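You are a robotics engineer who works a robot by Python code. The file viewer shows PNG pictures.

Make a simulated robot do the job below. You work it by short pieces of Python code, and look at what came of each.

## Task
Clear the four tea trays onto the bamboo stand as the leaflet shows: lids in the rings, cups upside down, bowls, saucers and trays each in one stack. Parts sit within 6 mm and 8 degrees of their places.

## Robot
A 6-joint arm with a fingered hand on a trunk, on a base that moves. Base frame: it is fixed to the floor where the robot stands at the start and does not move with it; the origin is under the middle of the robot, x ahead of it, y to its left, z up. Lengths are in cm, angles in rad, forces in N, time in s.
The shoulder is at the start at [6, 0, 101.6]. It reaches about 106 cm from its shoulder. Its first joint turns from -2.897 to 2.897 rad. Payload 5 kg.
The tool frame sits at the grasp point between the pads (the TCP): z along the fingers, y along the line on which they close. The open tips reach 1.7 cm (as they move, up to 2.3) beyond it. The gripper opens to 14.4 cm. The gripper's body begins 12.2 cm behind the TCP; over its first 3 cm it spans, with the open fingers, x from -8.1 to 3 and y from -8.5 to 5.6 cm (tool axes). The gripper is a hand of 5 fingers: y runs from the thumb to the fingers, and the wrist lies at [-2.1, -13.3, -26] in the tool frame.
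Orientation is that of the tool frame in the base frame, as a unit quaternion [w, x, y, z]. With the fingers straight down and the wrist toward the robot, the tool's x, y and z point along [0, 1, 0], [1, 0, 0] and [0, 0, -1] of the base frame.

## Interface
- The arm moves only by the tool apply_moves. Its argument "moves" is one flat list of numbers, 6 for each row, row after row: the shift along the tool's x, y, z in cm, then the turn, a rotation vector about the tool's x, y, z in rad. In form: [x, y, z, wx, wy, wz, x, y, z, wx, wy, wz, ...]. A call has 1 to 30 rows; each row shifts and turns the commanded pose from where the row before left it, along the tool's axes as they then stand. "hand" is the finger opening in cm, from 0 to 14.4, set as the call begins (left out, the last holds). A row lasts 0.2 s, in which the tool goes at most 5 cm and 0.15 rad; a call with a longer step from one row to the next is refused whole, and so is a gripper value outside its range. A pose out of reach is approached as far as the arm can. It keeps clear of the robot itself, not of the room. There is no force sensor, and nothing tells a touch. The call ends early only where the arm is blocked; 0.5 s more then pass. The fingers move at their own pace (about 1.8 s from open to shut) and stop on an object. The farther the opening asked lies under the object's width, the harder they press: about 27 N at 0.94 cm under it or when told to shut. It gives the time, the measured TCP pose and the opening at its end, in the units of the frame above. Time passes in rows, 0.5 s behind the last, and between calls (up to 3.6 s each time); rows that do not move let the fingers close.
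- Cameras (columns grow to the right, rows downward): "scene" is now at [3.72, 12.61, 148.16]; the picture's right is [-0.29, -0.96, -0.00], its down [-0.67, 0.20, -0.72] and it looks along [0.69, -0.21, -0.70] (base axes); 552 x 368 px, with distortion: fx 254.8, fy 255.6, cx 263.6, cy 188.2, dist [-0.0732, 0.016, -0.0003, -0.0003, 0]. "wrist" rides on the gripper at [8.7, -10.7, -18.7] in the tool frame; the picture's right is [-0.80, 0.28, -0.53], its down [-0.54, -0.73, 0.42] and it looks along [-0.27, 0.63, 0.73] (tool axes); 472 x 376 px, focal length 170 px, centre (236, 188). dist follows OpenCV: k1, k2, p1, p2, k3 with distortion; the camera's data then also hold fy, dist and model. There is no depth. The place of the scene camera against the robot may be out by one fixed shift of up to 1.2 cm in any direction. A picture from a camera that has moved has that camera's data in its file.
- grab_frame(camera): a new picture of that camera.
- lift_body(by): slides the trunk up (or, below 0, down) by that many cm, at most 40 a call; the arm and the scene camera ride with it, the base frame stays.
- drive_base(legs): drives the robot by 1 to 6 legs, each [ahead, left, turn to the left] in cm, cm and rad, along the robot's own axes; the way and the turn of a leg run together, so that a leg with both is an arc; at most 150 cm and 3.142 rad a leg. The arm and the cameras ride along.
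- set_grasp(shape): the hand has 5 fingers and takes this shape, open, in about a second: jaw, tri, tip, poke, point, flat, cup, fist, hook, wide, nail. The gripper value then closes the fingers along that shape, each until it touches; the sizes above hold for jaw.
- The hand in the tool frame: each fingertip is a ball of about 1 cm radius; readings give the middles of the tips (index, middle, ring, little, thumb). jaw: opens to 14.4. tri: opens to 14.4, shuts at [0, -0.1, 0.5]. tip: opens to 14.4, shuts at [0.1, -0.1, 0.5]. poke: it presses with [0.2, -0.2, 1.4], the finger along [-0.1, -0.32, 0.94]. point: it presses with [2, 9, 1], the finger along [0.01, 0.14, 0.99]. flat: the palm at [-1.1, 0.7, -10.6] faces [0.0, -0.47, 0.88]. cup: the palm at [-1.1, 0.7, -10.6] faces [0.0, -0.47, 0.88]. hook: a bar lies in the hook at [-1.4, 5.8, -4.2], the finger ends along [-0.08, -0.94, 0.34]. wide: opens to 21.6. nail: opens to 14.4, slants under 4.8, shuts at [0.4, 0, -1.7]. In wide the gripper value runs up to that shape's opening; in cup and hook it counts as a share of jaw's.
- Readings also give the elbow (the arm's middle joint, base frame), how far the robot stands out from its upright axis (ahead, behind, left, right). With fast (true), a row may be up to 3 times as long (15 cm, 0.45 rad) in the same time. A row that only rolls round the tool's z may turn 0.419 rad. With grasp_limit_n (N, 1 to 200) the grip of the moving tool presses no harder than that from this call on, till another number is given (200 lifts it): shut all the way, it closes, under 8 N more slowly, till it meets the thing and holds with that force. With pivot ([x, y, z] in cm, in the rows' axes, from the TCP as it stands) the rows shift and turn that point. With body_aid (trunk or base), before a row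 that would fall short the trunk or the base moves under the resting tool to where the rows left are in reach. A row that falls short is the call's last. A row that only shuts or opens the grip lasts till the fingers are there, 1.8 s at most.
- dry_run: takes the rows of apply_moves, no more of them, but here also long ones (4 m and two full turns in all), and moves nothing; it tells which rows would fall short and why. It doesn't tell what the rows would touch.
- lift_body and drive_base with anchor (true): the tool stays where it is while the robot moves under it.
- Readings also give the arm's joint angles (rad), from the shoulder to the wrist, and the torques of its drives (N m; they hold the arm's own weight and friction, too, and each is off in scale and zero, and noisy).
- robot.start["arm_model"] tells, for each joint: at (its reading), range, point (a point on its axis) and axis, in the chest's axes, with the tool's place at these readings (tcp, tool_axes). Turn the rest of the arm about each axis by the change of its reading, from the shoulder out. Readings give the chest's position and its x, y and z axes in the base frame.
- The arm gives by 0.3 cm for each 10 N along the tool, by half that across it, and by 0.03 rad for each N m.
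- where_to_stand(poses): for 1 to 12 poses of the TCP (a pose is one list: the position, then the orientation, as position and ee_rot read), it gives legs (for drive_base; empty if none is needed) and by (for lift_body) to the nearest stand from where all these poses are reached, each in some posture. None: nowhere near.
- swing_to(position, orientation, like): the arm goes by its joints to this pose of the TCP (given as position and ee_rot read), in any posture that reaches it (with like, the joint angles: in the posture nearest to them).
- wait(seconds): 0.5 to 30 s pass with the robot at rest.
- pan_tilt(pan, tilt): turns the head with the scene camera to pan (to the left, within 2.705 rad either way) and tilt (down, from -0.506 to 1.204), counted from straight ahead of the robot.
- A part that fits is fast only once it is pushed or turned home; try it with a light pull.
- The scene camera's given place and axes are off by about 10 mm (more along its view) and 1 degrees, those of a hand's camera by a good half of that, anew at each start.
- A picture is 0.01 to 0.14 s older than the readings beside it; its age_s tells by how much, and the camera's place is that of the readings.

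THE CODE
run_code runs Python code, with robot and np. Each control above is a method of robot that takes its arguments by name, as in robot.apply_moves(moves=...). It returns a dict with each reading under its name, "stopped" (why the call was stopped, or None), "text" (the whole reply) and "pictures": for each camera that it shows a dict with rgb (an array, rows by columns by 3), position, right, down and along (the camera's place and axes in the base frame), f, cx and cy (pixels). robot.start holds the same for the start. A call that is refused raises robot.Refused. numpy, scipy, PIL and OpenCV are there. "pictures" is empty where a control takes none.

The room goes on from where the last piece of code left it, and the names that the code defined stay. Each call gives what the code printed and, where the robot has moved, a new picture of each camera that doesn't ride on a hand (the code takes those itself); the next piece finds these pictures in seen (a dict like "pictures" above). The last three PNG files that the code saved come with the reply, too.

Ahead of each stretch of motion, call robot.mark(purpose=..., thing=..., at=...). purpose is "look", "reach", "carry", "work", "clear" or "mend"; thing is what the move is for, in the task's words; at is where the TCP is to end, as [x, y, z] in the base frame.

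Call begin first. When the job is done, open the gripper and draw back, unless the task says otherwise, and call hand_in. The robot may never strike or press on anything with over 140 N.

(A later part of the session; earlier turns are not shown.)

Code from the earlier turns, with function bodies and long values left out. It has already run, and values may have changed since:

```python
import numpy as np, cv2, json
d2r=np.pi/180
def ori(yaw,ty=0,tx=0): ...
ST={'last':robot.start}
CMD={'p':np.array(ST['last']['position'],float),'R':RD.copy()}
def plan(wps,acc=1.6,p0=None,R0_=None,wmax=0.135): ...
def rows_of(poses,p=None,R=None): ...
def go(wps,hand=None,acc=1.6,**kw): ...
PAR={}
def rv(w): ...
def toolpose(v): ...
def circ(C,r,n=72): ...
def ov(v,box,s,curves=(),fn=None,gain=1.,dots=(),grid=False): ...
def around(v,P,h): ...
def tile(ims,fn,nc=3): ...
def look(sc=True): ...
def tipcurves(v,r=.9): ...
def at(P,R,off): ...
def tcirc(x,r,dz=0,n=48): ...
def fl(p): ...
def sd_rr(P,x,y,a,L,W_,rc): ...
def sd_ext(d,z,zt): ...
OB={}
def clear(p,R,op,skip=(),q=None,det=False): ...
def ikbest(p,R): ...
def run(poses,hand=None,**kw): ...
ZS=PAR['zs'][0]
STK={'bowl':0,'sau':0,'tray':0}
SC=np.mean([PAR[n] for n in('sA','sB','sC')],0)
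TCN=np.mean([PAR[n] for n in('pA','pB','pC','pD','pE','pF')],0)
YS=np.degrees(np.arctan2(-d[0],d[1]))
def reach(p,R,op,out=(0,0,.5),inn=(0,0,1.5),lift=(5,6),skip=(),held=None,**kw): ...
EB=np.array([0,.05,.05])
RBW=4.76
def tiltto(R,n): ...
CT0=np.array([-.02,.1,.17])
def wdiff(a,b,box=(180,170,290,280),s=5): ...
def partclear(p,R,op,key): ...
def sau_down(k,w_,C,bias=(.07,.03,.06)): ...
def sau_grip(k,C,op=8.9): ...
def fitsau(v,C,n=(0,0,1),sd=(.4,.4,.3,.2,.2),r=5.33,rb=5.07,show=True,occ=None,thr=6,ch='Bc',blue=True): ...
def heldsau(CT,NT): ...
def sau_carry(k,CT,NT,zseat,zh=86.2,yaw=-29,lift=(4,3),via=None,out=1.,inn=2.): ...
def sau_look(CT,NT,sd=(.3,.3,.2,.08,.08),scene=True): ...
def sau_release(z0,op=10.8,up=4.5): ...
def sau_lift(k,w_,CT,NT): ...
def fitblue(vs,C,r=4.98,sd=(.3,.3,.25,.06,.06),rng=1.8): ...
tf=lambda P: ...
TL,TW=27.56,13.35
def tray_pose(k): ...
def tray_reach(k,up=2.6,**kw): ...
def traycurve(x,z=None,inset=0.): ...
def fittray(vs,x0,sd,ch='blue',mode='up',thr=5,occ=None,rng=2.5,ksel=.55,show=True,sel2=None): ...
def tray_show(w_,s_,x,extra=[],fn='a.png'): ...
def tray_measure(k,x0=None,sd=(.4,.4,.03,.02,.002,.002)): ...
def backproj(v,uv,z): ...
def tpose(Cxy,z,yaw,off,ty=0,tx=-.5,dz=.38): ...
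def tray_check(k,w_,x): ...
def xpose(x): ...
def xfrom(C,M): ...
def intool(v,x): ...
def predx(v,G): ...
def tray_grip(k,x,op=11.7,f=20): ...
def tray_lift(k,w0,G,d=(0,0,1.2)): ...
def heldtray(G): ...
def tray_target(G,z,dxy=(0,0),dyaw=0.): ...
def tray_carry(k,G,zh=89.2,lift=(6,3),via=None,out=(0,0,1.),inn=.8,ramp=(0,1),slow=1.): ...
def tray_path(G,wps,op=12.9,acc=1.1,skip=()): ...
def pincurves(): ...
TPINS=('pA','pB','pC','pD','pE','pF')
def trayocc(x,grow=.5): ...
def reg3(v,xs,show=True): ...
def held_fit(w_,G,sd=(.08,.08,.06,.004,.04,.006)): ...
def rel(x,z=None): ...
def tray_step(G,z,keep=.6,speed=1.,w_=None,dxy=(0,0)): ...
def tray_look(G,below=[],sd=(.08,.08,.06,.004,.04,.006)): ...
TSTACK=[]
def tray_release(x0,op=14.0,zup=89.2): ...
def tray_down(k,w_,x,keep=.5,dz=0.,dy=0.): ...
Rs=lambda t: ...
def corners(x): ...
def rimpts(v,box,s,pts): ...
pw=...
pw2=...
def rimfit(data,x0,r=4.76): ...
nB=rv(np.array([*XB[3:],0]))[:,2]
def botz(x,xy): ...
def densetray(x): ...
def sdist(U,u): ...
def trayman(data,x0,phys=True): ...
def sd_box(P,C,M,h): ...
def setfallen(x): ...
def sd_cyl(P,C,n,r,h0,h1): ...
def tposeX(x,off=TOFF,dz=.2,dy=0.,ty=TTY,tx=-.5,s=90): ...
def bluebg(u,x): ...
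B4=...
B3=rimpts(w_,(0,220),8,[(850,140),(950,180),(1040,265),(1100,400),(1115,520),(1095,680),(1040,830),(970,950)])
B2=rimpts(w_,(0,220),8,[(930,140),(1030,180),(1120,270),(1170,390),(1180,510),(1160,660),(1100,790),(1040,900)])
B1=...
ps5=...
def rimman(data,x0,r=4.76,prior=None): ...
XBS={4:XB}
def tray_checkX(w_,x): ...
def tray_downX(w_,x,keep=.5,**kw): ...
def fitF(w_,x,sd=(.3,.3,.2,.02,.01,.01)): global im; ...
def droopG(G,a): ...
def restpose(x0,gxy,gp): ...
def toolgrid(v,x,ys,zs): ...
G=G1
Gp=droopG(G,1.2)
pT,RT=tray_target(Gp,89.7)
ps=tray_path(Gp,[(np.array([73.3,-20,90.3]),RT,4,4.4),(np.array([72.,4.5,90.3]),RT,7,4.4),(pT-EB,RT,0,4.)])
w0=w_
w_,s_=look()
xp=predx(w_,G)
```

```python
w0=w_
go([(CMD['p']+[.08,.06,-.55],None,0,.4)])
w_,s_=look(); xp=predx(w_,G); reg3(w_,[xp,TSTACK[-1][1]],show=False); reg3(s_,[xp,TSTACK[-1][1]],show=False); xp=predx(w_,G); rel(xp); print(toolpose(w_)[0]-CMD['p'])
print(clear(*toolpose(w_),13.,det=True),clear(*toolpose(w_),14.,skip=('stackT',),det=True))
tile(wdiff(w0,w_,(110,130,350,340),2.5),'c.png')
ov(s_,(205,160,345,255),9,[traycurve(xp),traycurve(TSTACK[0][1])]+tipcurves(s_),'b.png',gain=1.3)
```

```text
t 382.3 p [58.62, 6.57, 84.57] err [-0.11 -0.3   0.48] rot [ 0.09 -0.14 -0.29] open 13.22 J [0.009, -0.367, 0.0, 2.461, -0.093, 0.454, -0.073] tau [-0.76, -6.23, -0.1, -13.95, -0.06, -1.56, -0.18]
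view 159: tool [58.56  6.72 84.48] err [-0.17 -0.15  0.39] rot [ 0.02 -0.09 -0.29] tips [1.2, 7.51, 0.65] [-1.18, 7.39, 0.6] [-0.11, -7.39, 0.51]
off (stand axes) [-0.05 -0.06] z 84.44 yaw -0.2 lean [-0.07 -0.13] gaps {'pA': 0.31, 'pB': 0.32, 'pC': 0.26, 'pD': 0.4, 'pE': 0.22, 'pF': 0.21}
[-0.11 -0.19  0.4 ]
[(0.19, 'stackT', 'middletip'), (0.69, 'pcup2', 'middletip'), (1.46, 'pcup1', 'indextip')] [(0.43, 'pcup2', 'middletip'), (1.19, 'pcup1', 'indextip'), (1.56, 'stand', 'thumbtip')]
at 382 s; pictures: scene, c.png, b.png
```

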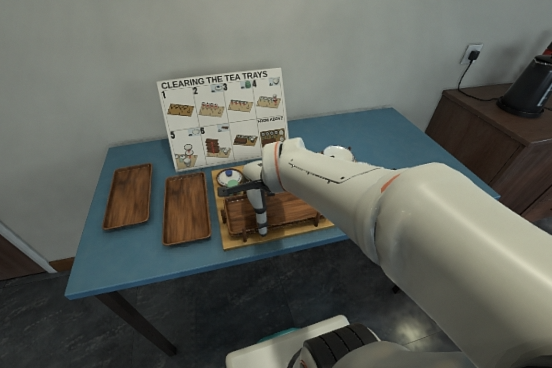

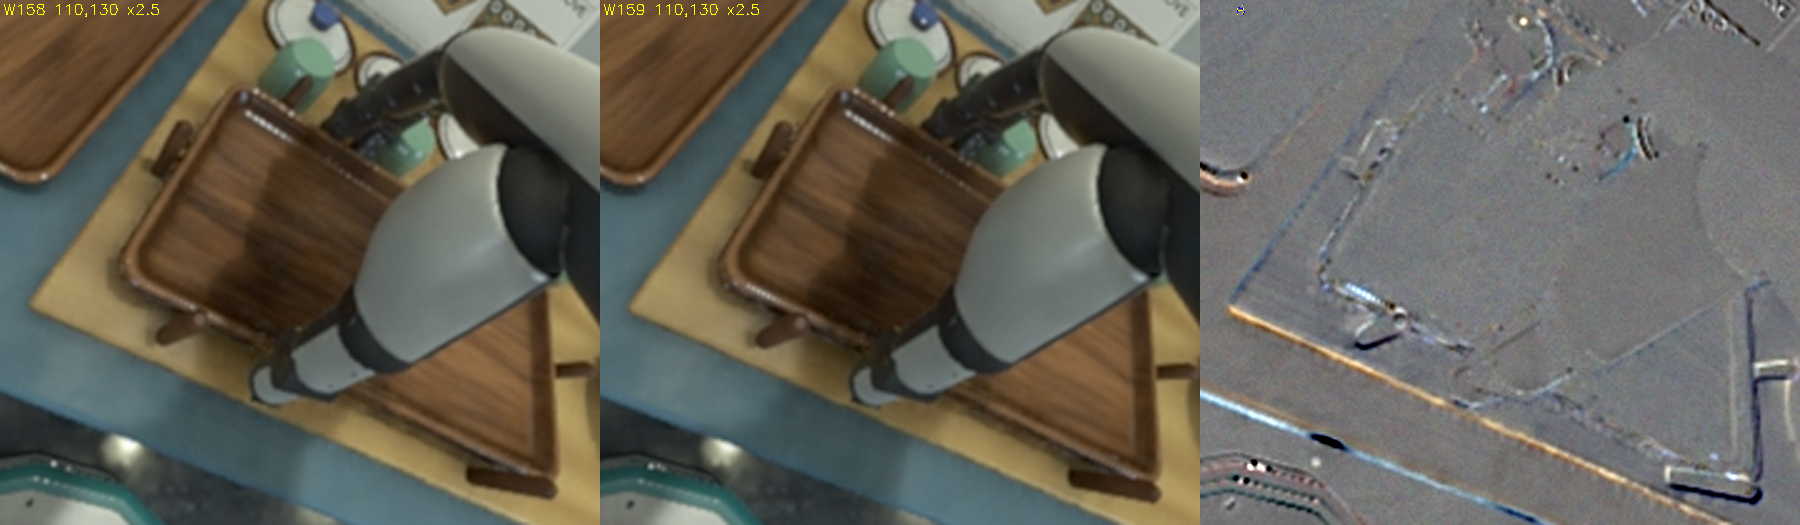

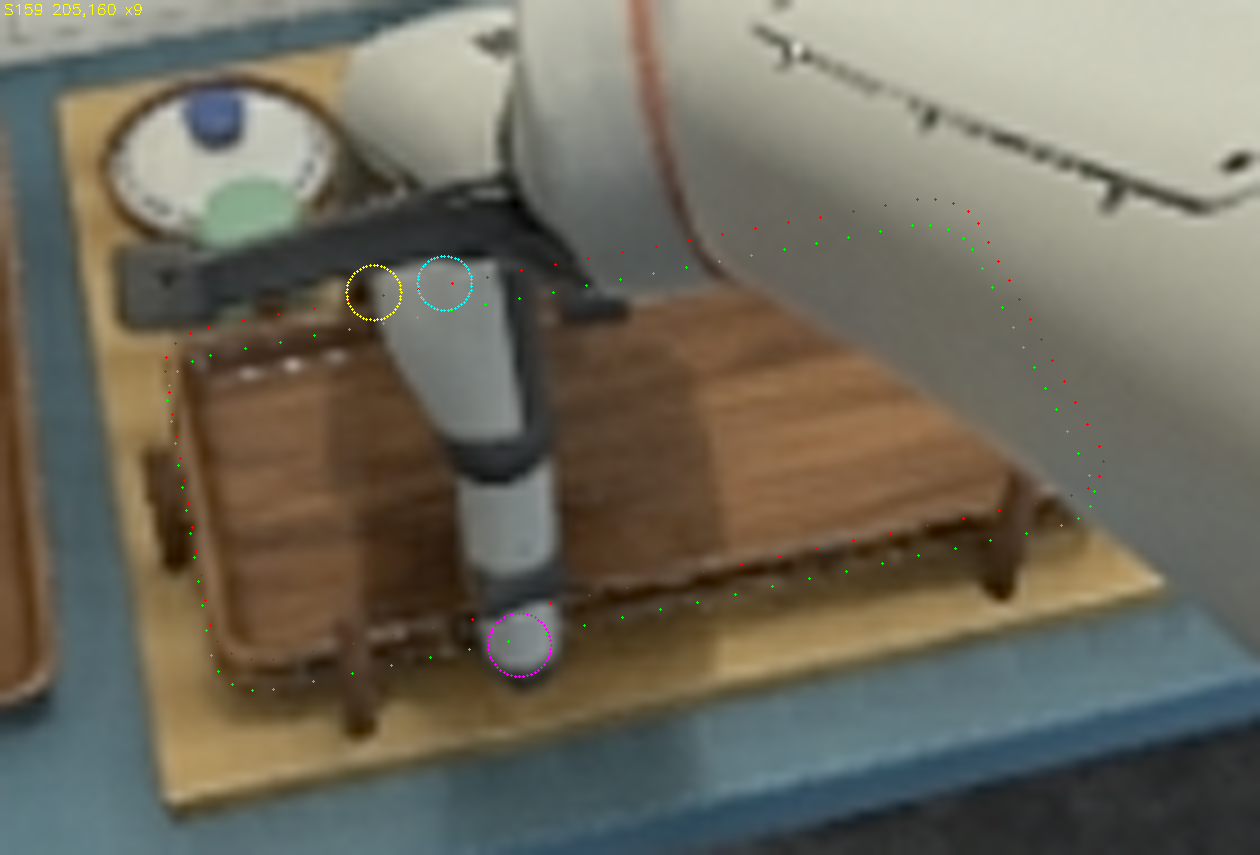

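```python
def tray_release(x0,op=14.0,zup=89.4,ease=0.):
    STK['tray']+=1; p0=CMD['p']+[0,0,ease]
    ps=plan([(np.array([*p0[:2],zup]),None,0,2.2)],p0=p0); robot.mark(purpose='clear',thing='tray on the stack',at=fl(ps[-1][0]))
    run([(p0,CMD['R'])]*3+ps,hand=op)
    w_,s_=look(); reg3(w_,[x0],show=False); reg3(s_,[x0],show=False)
    occ=[(*PAR[m],.6,ZS,ZS+5.6) for m in TPINS]
    try: x=fittray([w_],x0,(.3,.3,.25,.02,.02,.02),ch='GR',thr=6,ksel=.45,occ=occ)
    except KeyError: x=x0; print('no fit')
    rel(x); TSTACK.append((w_,x))
    OB['stackT']=lambda P,z=x0[2]:sd_ext(sd_rr(P,*TCN,(YS+90)*d2r,TL+.1,TW+.1,1.6),P[:,2],z+.05)
    return w_,s_,x
w_,s_,x=tray_release(xp,zup=88.8,ease=.3)
ov(w_,(110,130,360,350),5.5,[traycurve(xp),traycurve(x)],'a.png',gain=1.4,dots=ST['dots'].get(w_,[]))
ov(s_,(205,160,345,255),9,[],'b.png',gain=1.5)
ov(w_,(110,130,360,350),5.5,[],'c.png',gain=1.6)
```

```text
t 384.2 p [58.68, 6.79, 88.81] err [-0.05 -0.08  0.01] rot [ 0.01 -0.22 -0.3 ] open 13.76 J [0.007, -0.424, 0.0, 2.393, -0.14, 0.597, -0.103] tau [0.21, -8.64, 0.02, -18.18, 0.21, -1.99, -0.11]
view 160: tool [58.71  6.66 88.85] err [-0.03 -0.21  0.05] rot [-0.13 -0.27 -0.15] tips [1.23, 7.87, 0.5] [-1.18, 8.0, 0.53] [-0.01, -8.12, 0.29]
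tray [58.27  1.46 84.54] yaw,tilt [-93.56  -0.07  -0.4 ] sd [0.03 0.02 0.08] [0.17 0.45 0.57] [('W160', 40, -0.0, 1.4)]
off (stand axes) [-0.24  0.04] z 84.54 yaw -0.34 lean [-0.4   0.04] gaps {'pA': 0.14, 'pB': 0.22, 'pC': 0.43, 'pD': 0.62, 'pE': 0.32, 'pF': -0.01}
at 384 s; pictures: scene, a.png, b.png, c.png
```

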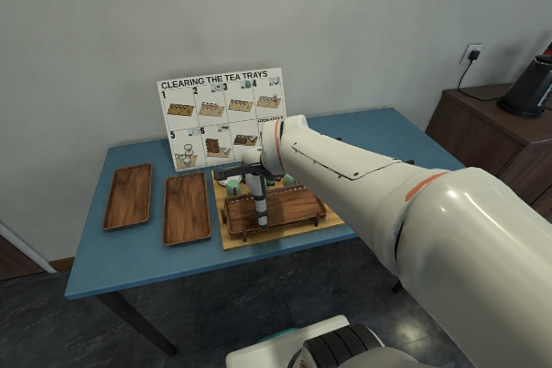

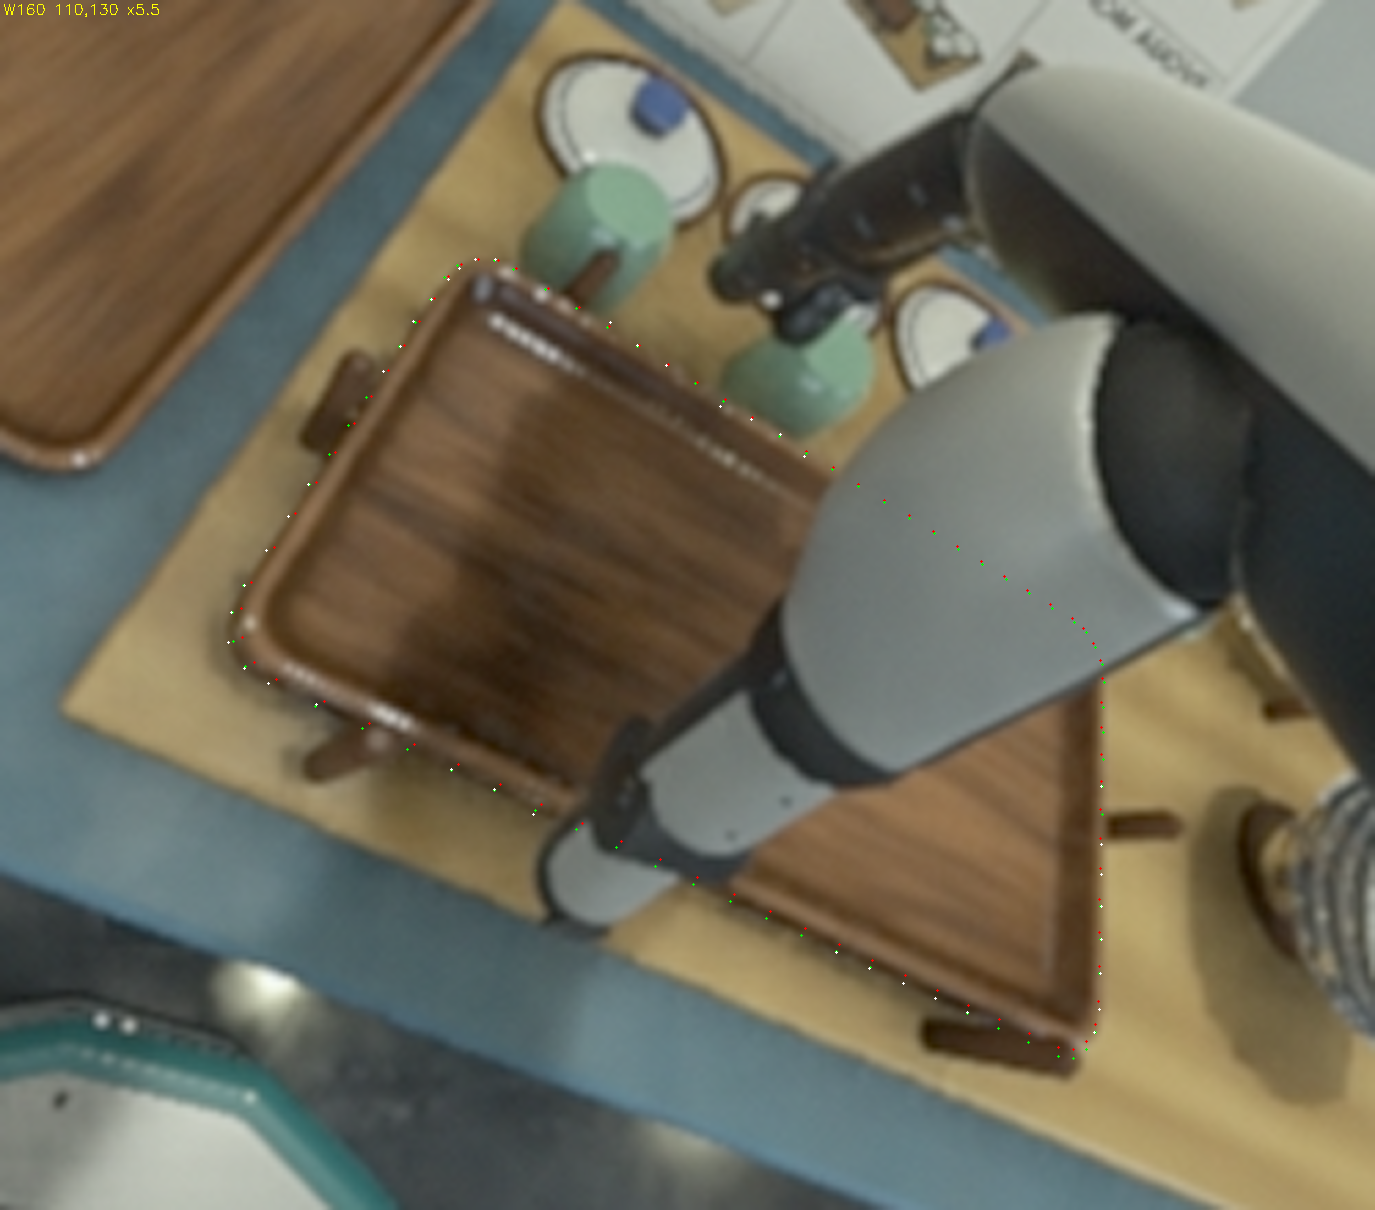

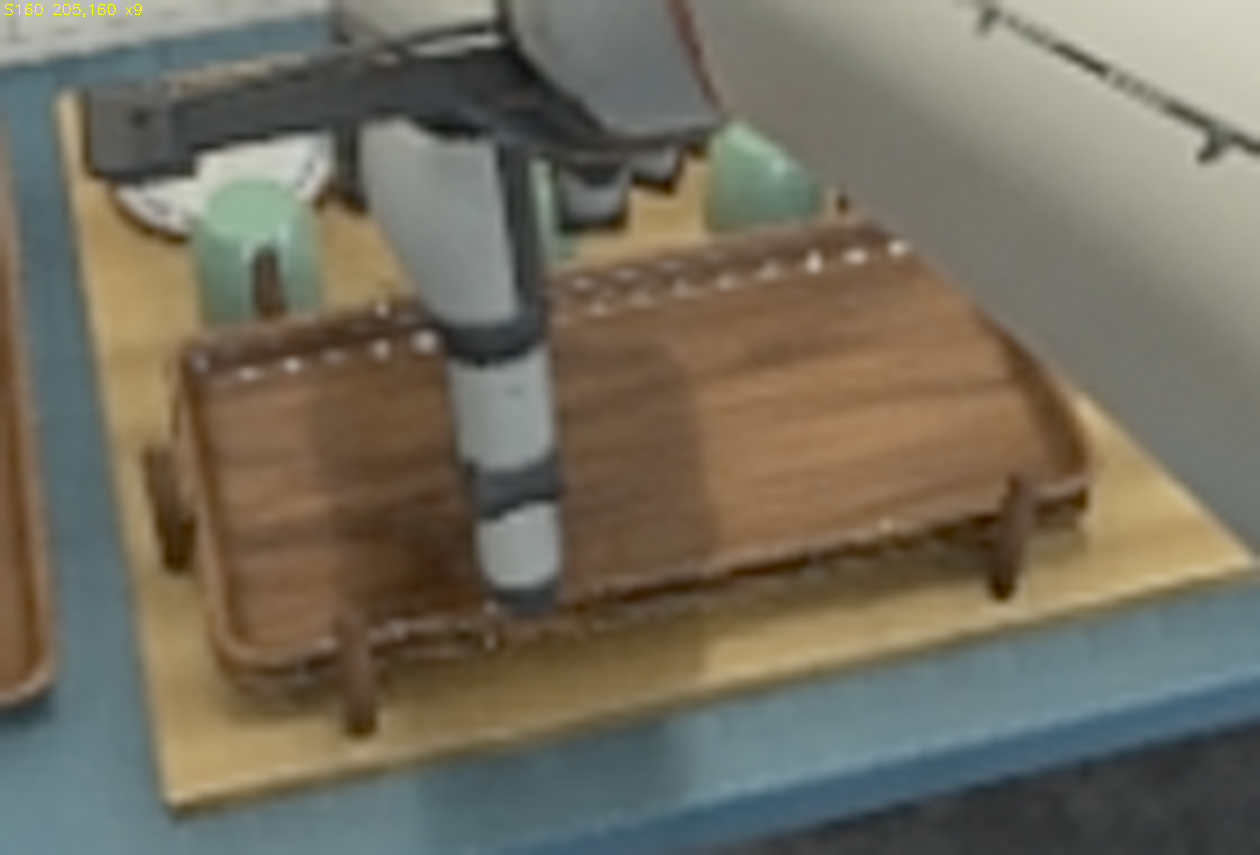

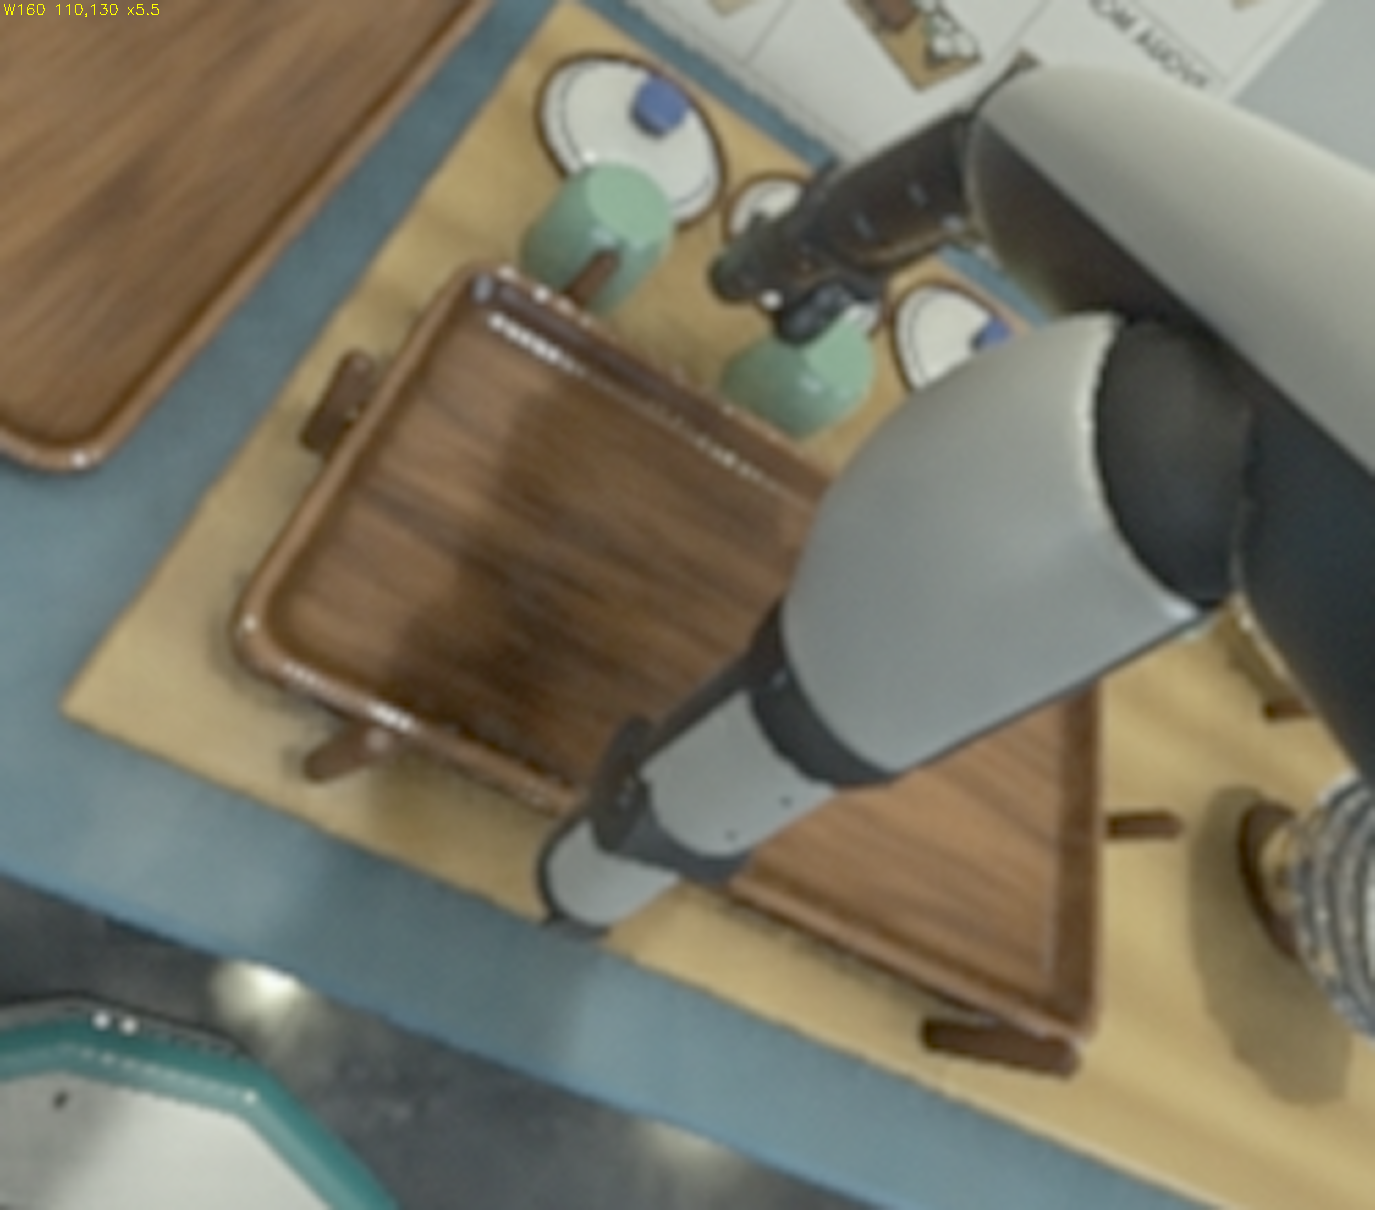

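```python
PITCHT=1.42; print(PAR['BW'],PAR['hb'],PAR['rb'],PAR['SA'],PAR['hs'],PAR['hp'])
ims=[]
for v in('W156','W157','W160'):
    ims.append(ov(v,around(v,np.array([59,-25.6,85.5]),42),7,[],gain=1.4))
for v in('W156','W157','W160'):
    ims.append(ov(v,around(v,np.array([59,-25.6,85.5]),42),7,[tcirc(XBS[k],4.76,0,60) for k in(1,2,3,4)]+[circ([*PAR['rB'],ZS+.7],PAR['rb'][0] if np.ndim(PAR['rb']) else PAR['rb'],40)],gain=1.4))
tile(ims,'a.png',3)
ims=[ov(v,around(v,np.array([59,-25.6,85.5]),75),6,[],gain=1.3) for v in('W151','W155')]
tile(ims,'b.png',2)
```

```text
[ 4.75 86.48] [0.23] [2.63] [ 5.25 82.16] [3.4] [5.09]
at 384 s; pictures: a.png, b.png
```

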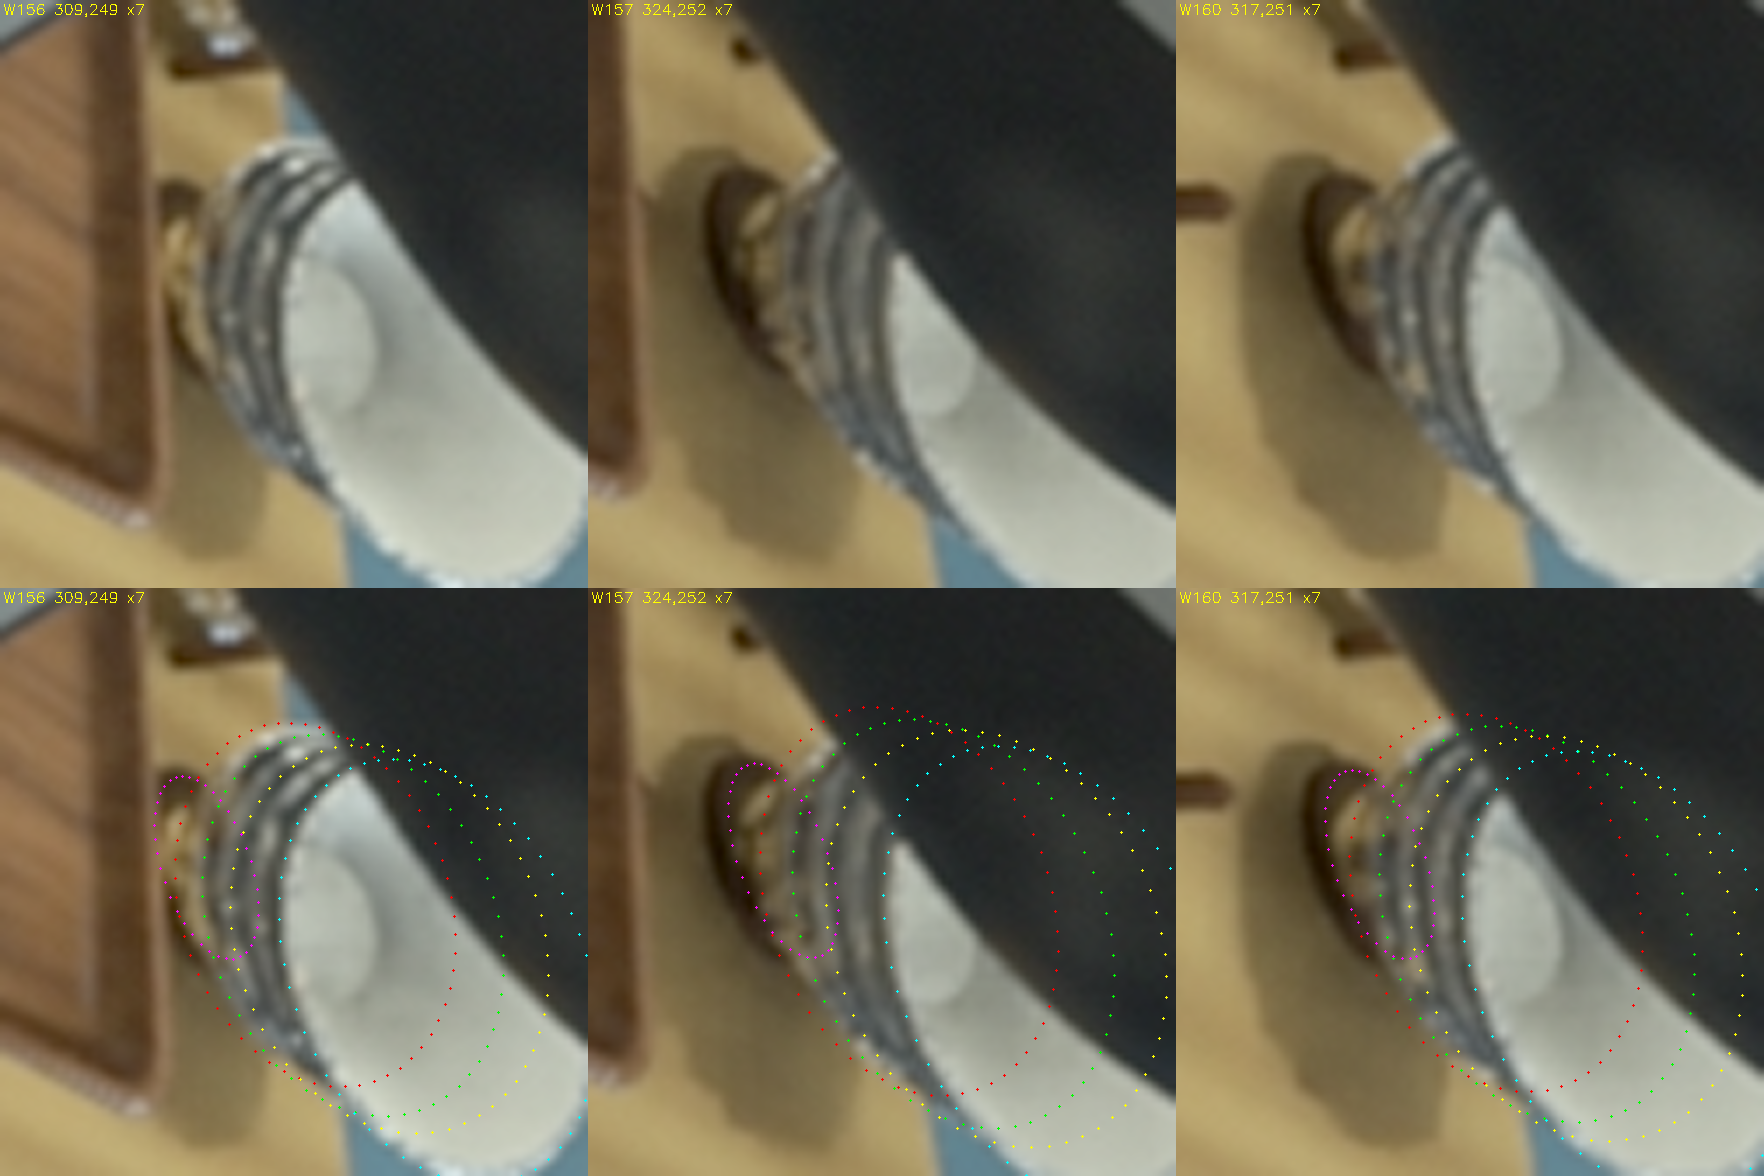

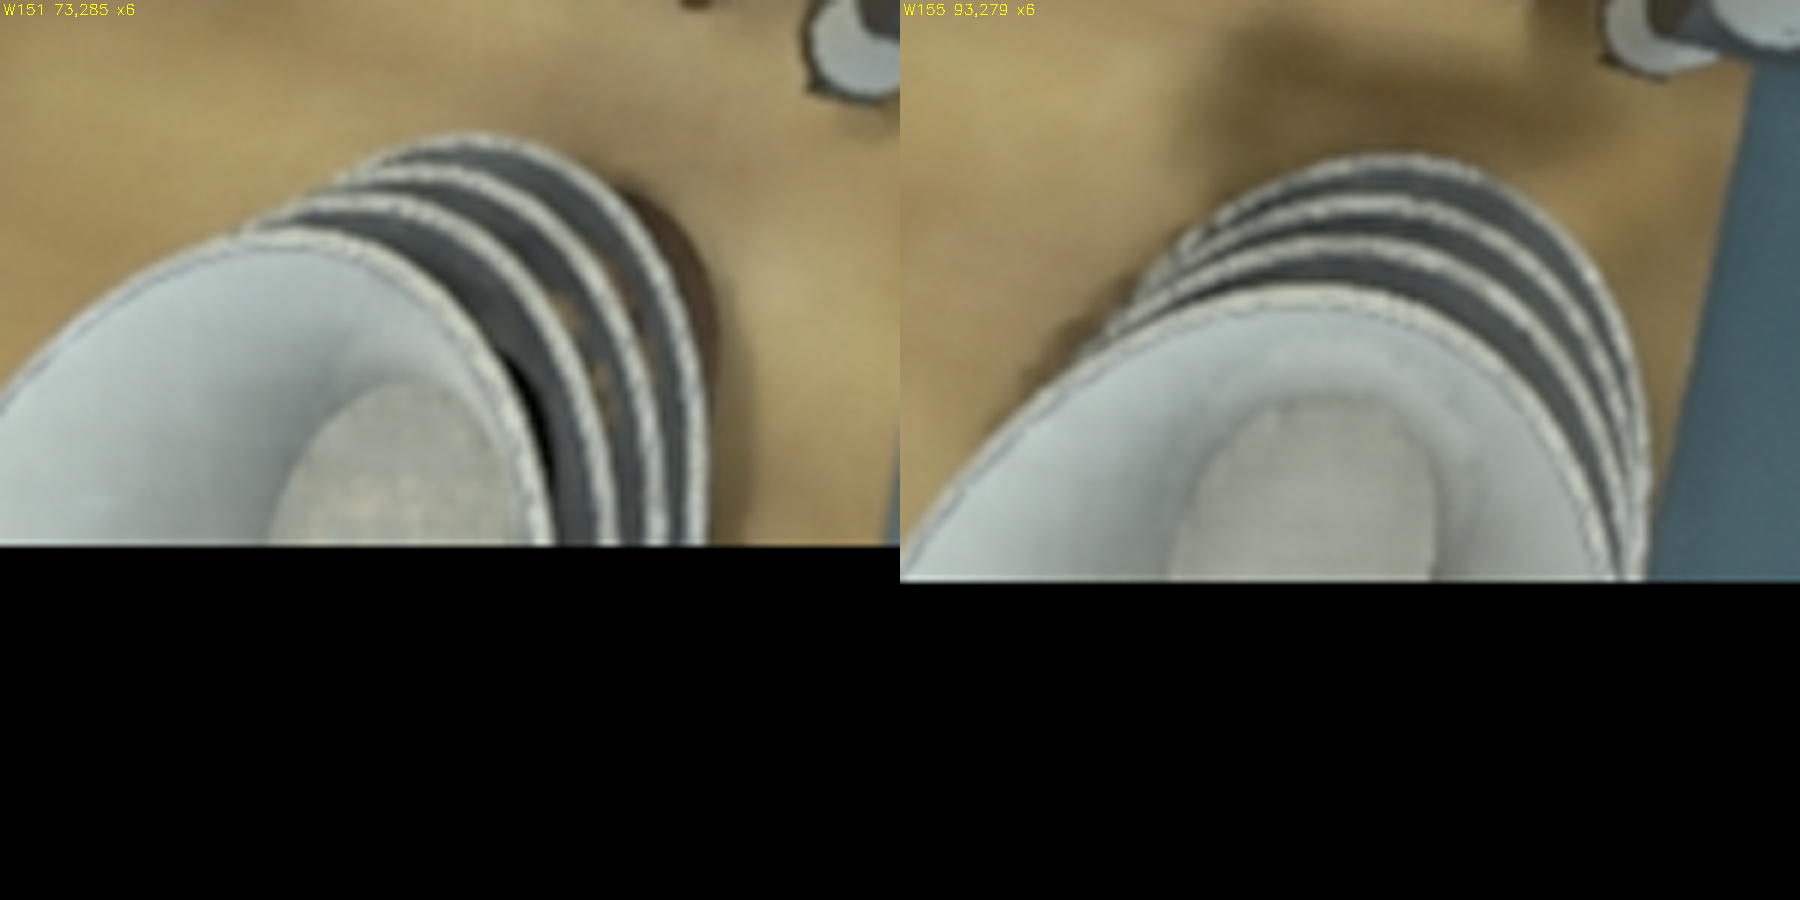

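```python
D={1:[('W145',B1,.6)],2:[('W145',B2,.6)],3:[('W145',B3,.6)],4:[('W145',B4,.6),('W143',pw,1),('S145',ps5,1),('W144',pw2,.7)]}
A={1:[(385,160),(420,140),(470,131),(520,140),(570,160),(620,198),(660,255),(690,320),(705,390),(712,460),(710,530)],
2:[(335,180),(380,166),(430,164),(480,175),(530,200),(580,245),(620,305),(650,380),(665,460),(667,530)],
3:[(270,215),(310,199),(360,193),(420,203),(480,232),(530,277),(575,345),(605,430),(617,530)],
4:[(0,398),(70,325),(150,268),(220,238),(280,227),(350,238),(420,272),(480,328),(525,400),(550,480),(555,540)]}
Bq={1:[(1145,275),(1185,232),(1250,190),(1320,163),(1400,152),(1470,165),(1540,205),(1595,265),(1630,335),(1650,430),(1648,540)],
2:[(1150,290),(1220,237),(1290,208),(1370,195),(1450,210),(1520,250),(1580,320),(1620,410)],
3:[(1120,325),(1200,275),(1280,243),(1350,234),(1430,250),(1500,295),(1560,360),(1605,450)],
4:[(905,535),(980,450),(1080,355),(1180,305),(1300,283),(1400,303),(1480,345),(1545,410),(1595,495),(1618,570)]}
for k in(1,2,3,4):
    D[k]+=[('W151',rimpts('W151',(73,285),6,A[k]),.6),('W155',rimpts('W155',(93,279),6,np.array(Bq[k])-[900,0]),.6)]
D[1]+=[('W157',rimpts('W157',(324,252),7,np.array([(830,152),(795,185),(775,250),(778,320),(800,390),(850,452)])-[588,0]),1),('W156',rimpts('W156',(309,249),7,[(295,138),(240,160),(205,215),(192,290),(208,365),(255,440)]),1),('W144',rimpts('W144',(215,155),14,[(350,158),(270,185),(195,265),(165,360),(172,470),(210,560),(290,645)]),1)]
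XBS2={}
for k in(4,3,2,1):
    def prior(x):
        n=rv(np.array([x[3],x[4],0]))[:,2]; F=x[:3]-4.95*n
        return np.r_[(F[:2]-PAR['rB'])/3.0,(F[2]-(ZS+.25+1.25*(k-1)))/.6]
    r=rimman(D[k],XBS[k],prior=prior); XBS2[k]=r.x; x=r.x; n=rv(np.array([x[3],x[4],0]))[:,2]
    print(k,x[:3],'lean',np.degrees(n[:2]),round(np.degrees(np.arccos(n[2])),1),'foot',x[:3]-4.95*n,'rms',np.sqrt(np.mean(r.fun**2)).round(2))
XBS=XBS2
cur=[tcirc(XBS[k],4.76,0,100) for k in(1,2,3,4)]
tile([ov(v,around(v,np.array([59,-25.6,85.5]),42),7,cur,gain=1.4) for v in('W156','W157','W144')]+[ov(v,around(v,np.array([59,-25.6,85.5]),74),4,cur,gain=1.3) for v in('W151','W155','W145')],'a.png',3)
```

```text
4 [ 56.94 -24.15  89.81] lean [-14.57  15.84] 22.1 foot [ 58.2  -25.51  85.22] rms 0.48
3 [ 57.36 -24.6   88.91] lean [-12.31  15.68] 20.4 foot [ 58.43 -25.95  84.27] rms 0.41
2 [ 57.87 -24.97  87.93] lean [-13.26  13.62] 19.4 foot [ 59.02 -26.14  83.27] rms 0.39
1 [ 58.54 -25.47  86.73] lean [-14.68  16.69] 22.8 foot [ 59.8  -26.92  82.16] rms 0.47
at 384 s; pictures: a.png
```

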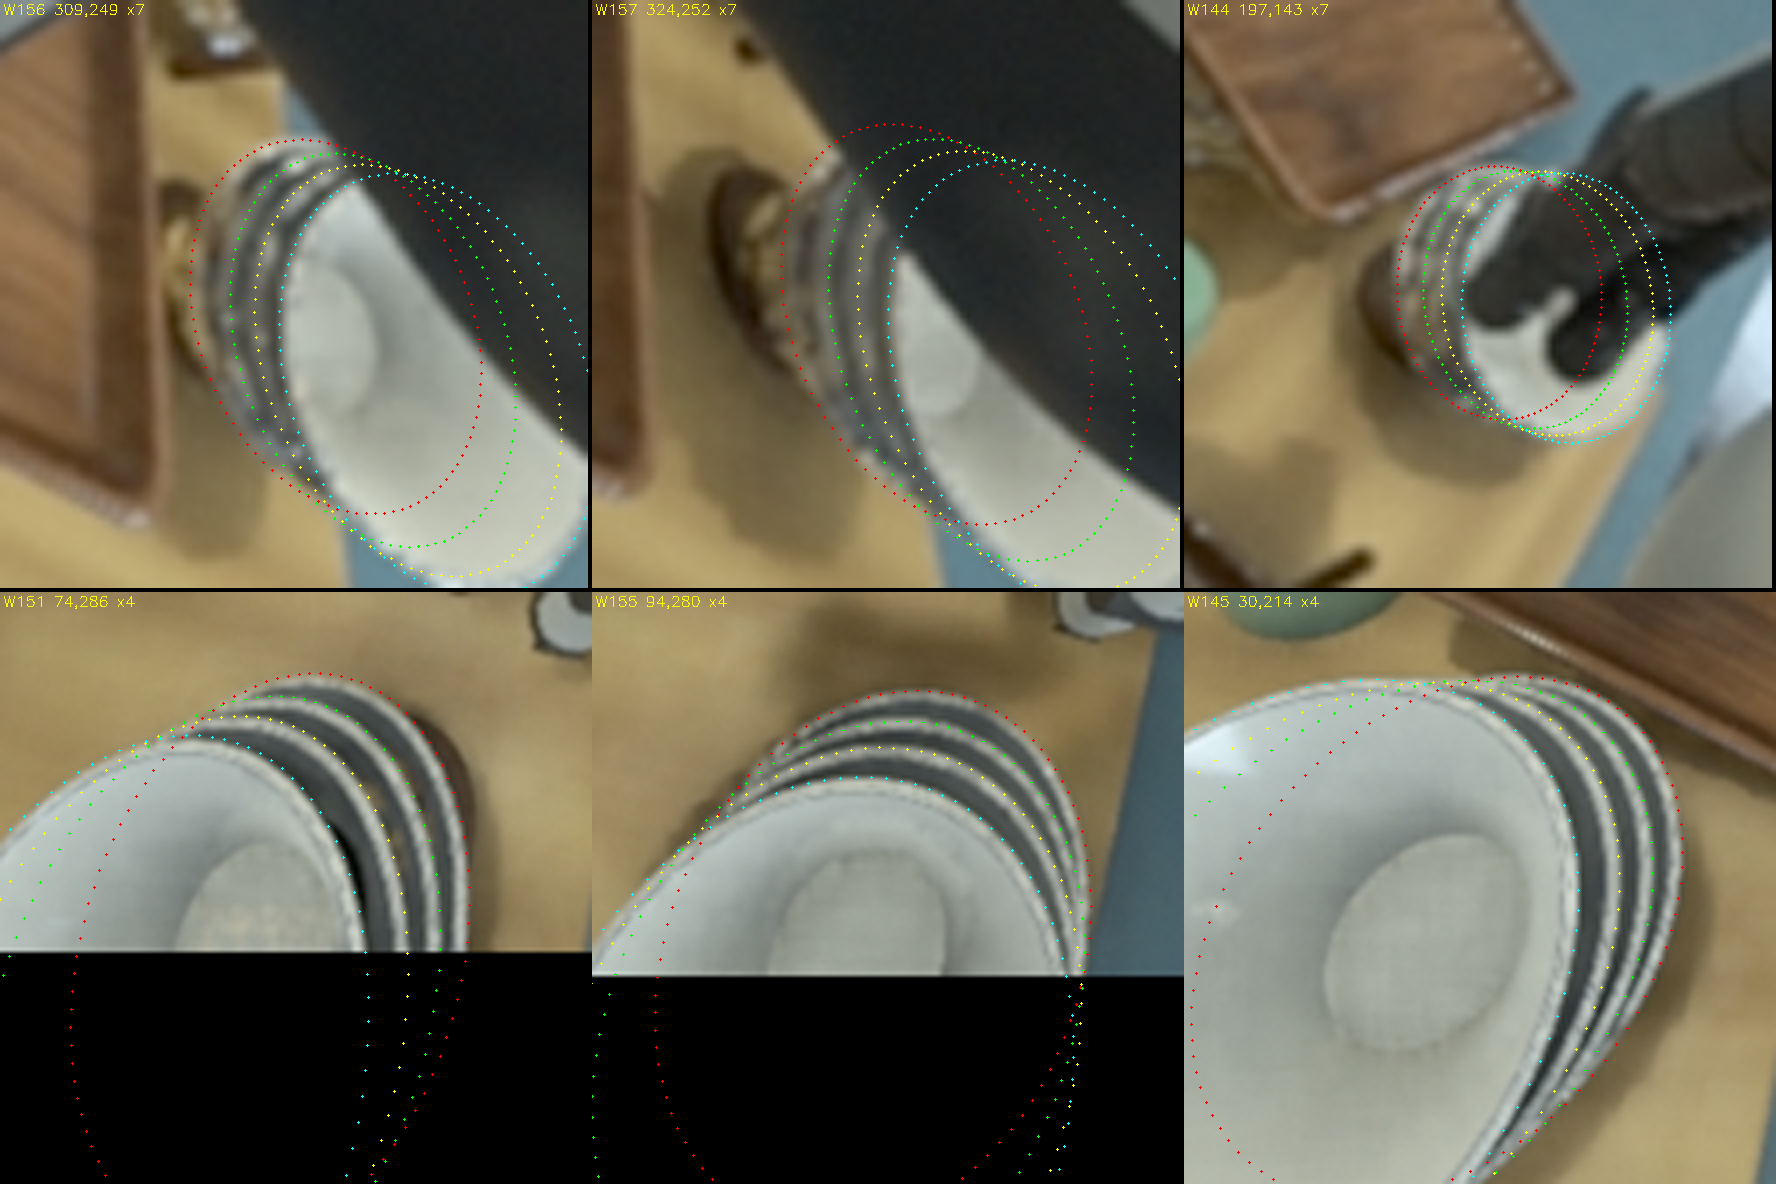

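```python
OB['stackL']=lambda P:np.min([sd_cyl(P,XBS[k][:3],rv(np.array([*XBS[k][3:],0]))[:,2],4.8,-1.,0.05) for k in(1,2,3,4)]+[sd_cyl(P,np.array([59.5,-26.4,83.3]),nB,3.6,-1.5,2.5)],axis=0)
XB=XBS[4]; nB=rv(np.array([*XB[3:],0]))[:,2]; print(CT0,RBW)
for yaw in(-110,-90,-70,-50,-33,-15,0,15,30,45):
    R=tiltto(ori(yaw),nB); p=at(XB[:3],R,CT0); R2=ori(yaw); p2=at([*PAR['rB'],90.3],R2,CT0)
    out=[]
    for pp,RR in((p+3*nB,R),(p,R),(p2,R2),(p2+[0,0,3.2],R2)):
        try: q=ikbest(pp,RR); out.append(np.round(q[[0,1,3,4,5,6]],2).tolist())
        except Exception as e: out.append(None)
    print(yaw,out,clear(p,R,11,det=True)[:2])
print(robot.start['arm_model'])
```

```text
[-0.02  0.1   0.17] 4.76
-110 [[0.21, -0.16, 2.19, -1.36, 1.35, 1.9], [0.23, -0.1, 2.21, -1.38, 1.29, 1.98], [0.37, 0.16, 1.77, -1.12, 1.51, 1.34], [0.37, 0.14, 1.72, -1.14, 1.59, 1.26]] [(0.76, 'stackL', 'indextip'), (3.71, 'pE', 'thumbtip')]
-90 [[0.24, -0.28, 2.33, -1.44, 1.1, 1.78], [0.26, -0.21, 2.35, -1.48, 1.04, 1.89], [0.41, 0.04, 1.92, -1.03, 1.2, 1.16], [0.41, 0.02, 1.86, -1.03, 1.28, 1.08]] [(0.74, 'stackL', 'indextip'), (2.9, 'pE', 'thumbtip')]
-70 [[0.33, -0.39, 2.44, -1.46, 0.78, 1.62], [0.35, -0.31, 2.45, -1.57, 0.73, 1.78], [0.48, -0.05, 2.02, -0.86, 0.9, 0.87], [0.48, -0.08, 1.96, -0.84, 0.98, 0.78]] [(0.74, 'stackL', 'indextip'), (3.99, 'pE', 'thumbtip')]
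-50 [[0.49, -0.46, 2.49, -1.35, 0.39, 1.35], [0.5, -0.38, 2.51, -1.62, 0.35, 1.65], [0.59, -0.1, 2.06, -0.48, 0.66, 0.32], [0.59, -0.12, 2.01, -0.48, 0.75, 0.26]] [(0.76, 'stackL', 'indextip'), (4.59, 'stand', 'thumbtip')]
-33 [[0.64, -0.47, 2.49, -0.13, 0.12, -0.03], [0.65, -0.39, 2.5, -0.3, 0.0, 0.19], [0.69, -0.09, 2.06, -0.02, 0.62, -0.37], [0.69, -0.11, 2.0, -0.06, 0.72, -0.38]] [(0.77, 'stackL', 'indextip'), (4.66, 'stand', 'thumbtip')]
-15 [[0.78, -0.42, 2.43, 0.96, 0.39, -1.57], [0.78, -0.35, 2.45, 1.23, 0.35, -1.83], [0.78, -0.04, 2.0, 0.31, 0.77, -1.05], [0.78, -0.06, 1.94, 0.24, 0.85, -1.01]] [(0.77, 'stackL', 'indextip'), (4.97, 'stand', 'thumbtip')]
0 [[0.86, -0.35, 2.36, 0.9, 0.65, -1.9], [0.86, -0.28, 2.37, 1.04, 0.61, -2.04], [0.84, 0.04, 1.92, 0.39, 0.97, -1.46], [0.84, 0.01, 1.87, 0.33, 1.05, -1.42]] [(0.77, 'stackL', 'indextip'), (5.4, 'stand', 'thumbtip')]
15 [[0.9, -0.27, 2.26, 0.76, 0.88, -2.14], [0.9, -0.21, 2.27, 0.86, 0.83, -2.22], [0.87, 0.12, 1.82, 0.37, 1.19, -1.78], [0.87, 0.1, 1.76, 0.32, 1.26, -1.75]] [(0.77, 'stackL', 'indextip'), (5.94, 'stand', 'thumbtip')]
30 [[0.92, -0.19, 2.15, 0.6, 1.08, -2.33], [0.91, -0.13, 2.16, 0.67, 1.02, -2.39], [0.88, 0.22, 1.7, 0.29, 1.42, -2.06], [0.88, 0.2, 1.64, 0.24, 1.49, -2.04]] [(0.77, 'stackL', 'indextip'), (5.55, 'pcup4', 'indextip')]
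45 [[0.9, -0.11, 2.04, 0.44, 1.26, -2.51], [0.9, -0.05, 2.05, 0.49, 1.2, -2.55], [0.87, 0.32, 1.57, 0.17, 1.64, -2.32], [0.87, 0.3, 1.51, 0.13, 1.72, -2.31]] [(0.77, 'stackL', 'indextip'), (5.4, 'pE', 'indextip')]
{'at': [1.22522, -0.22637, 0.0, 1.99247, 0.24068, 1.43047, -1.82108], 'range': [[-2.86234, 2.86234], [-1.46608, 2.05949], [0.0, 0.0], [0.03491, 2.56563], [-2.86234, 2.86234], [-2.86234, 2.86234], [-3.00197, 3.00197]], 'point': [[6.0, 0.02, -17.14], [6.0, 0.03, 0.02], [5.19, 2.27, 10.36], [4.6, 3.92, 35.37], [9.22, -8.91, 36.67], [18.49, -34.66, 31.26], [22.7, -34.66, 25.67]], 'axis': [[0.0, -0.0003, -1.0], [0.9409, 0.3387, -0.0001], [0.0, 0.0, 0.0], [0.9409, 0.3387, -0.0001], [0.3322, -0.9231, -0.1938], [0.971, -0.2145, 0.1055], [0.6018, -0.0002, -0.7986]], 'slides': [False, False, False, False, False, False, False], 'tcp': [31.82, -32.54, 5.24], 'tool_axes': [[0.0001, 1.0, -0.0002], [1.0, -0.0001, 0.0], [0.0, -0.0002, -1.0]]}
at 384 s; pictures: none, as the robot has not moved
```

```python
YB=0
R=tiltto(ori(YB),nB); p=at(XB[:3],R,CT0)
ps=reach(p+3*nB-EB,R,12.,out=(0,0,1.),inn=nB*1.5,lift=(5,5))
print([pp.round(1).tolist() for pp,_ in ps]); print(robot.dry_run(moves=rows_of(ps[:30]))['text'][:100])
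```

```text
rows 11 ik 0.0 dq [0.13 0.06 0.02 0.13 0.04 0.23] J4max 2.4 J6 0.6 0.67 J7 -1.91 -0.1 
    clear [(2.42, 'stackL', 'indextip', 10), (2.6, 'pC', 'indextip', 0), (5.07, 'pcup2', 'middletip', 1), (5.79, 'pF', 'thumbtip', 5)] held 
[[58.7, 6.9, 89.8], [58.5, 5.6, 91.7], [58.1, 2.3, 93.3], [57.5, -1.8, 94.5], [56.9, -6.0, 95.3], [56.4, -10.2, 95.9], [55.9, -14.4, 96.1], [55.5, -18.7, 96.0], [55.4, -21.9, 95.1], [55.8, -23.1, 93.5], [56.0, -23.3, 92.7]]
would fall short: row 3, 4, 5, 6, 7 (row 3: the arm would meet the robot's body; short by 1.3 cm and
at 384 s; pictures: scene
```

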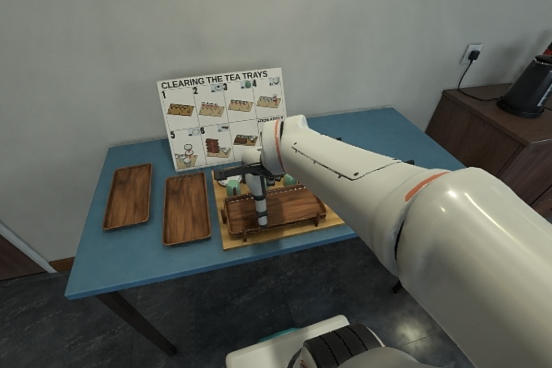

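```python
ps=reach(p+3*nB-EB,R,12.,out=(.3,0,.8),inn=nB*1.5,lift=(4,4),via=[(69,-8,96)])
print([pp.round(1).tolist() for pp,_ in ps]); t=robot.dry_run(moves=rows_of(ps[:30]))['text']; print(t[:100])
if t.startswith('every'):
    robot.mark(purpose='mend',thing='leaning bowl stack, to set it upright',at=fl(p))
    run(ps,hand=11.3)
    w_,s_=look()
    ov(w_,(0,0,472,376),3,[tcirc(XB,4.76,0,100),circ([*SC,85.],5.33,60)]+tipcurves(w_),'a.png',gain=1.25)
    ov(s_,(300,120,400,210),11,[tcirc(XB,4.76,0,100),circ([*SC,85.],5.33,60)]+tipcurves(s_),'b.png',gain=1.2)
```

```text
rows 11 ik 0.0 dq [0.12 0.04 0.04 0.13 0.03 0.23] J4max 2.39 J6 0.6 0.67 J7 -1.91 -0.1 
    clear [(2.42, 'stackL', 'indextip', 10), (2.57, 'pC', 'indextip', 0), (3.76, 'pcup2', 'middletip', 1), (6.69, 'pF', 'thumbtip', 5)] held 
[[59.1, 6.9, 89.8], [60.3, 5.4, 91.5], [61.6, 2.0, 93.0], [62.2, -2.2, 94.2], [62.0, -6.4, 95.0], [61.1, -10.7, 95.6], [59.7, -14.8, 96.0], [57.8, -18.7, 95.9], [56.0, -21.8, 95.2], [55.8, -23.1, 93.5], [56.0, -23.3, 92.7]]
every row is in reach
fingertips at the last pose, as now bent (base frame): [[63.9, -22.1, 93.9], [
t 387.5 p [56.05, -23.51, 92.68] err [ 0.01 -0.21  0.01] rot [ 0.17 -0.15  0.04] open 11.11 J [0.862, -0.346, 0.0, 2.353, 0.911, 0.651, -1.913] tau [0.02, -10.95, 0.09, -17.67, 1.91, 0.05, 0.02]
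view 161: tool [ 56.09 -23.59  92.58] err [ 0.05 -0.28 -0.09] rot [ 0.04 -0.1   0.15] tips [1.08, 6.64, 0.57] [-1.21, 6.57, 0.53] [0.03, -6.82, 0.42]
at 388 s; pictures: scene, a.png, b.png
```

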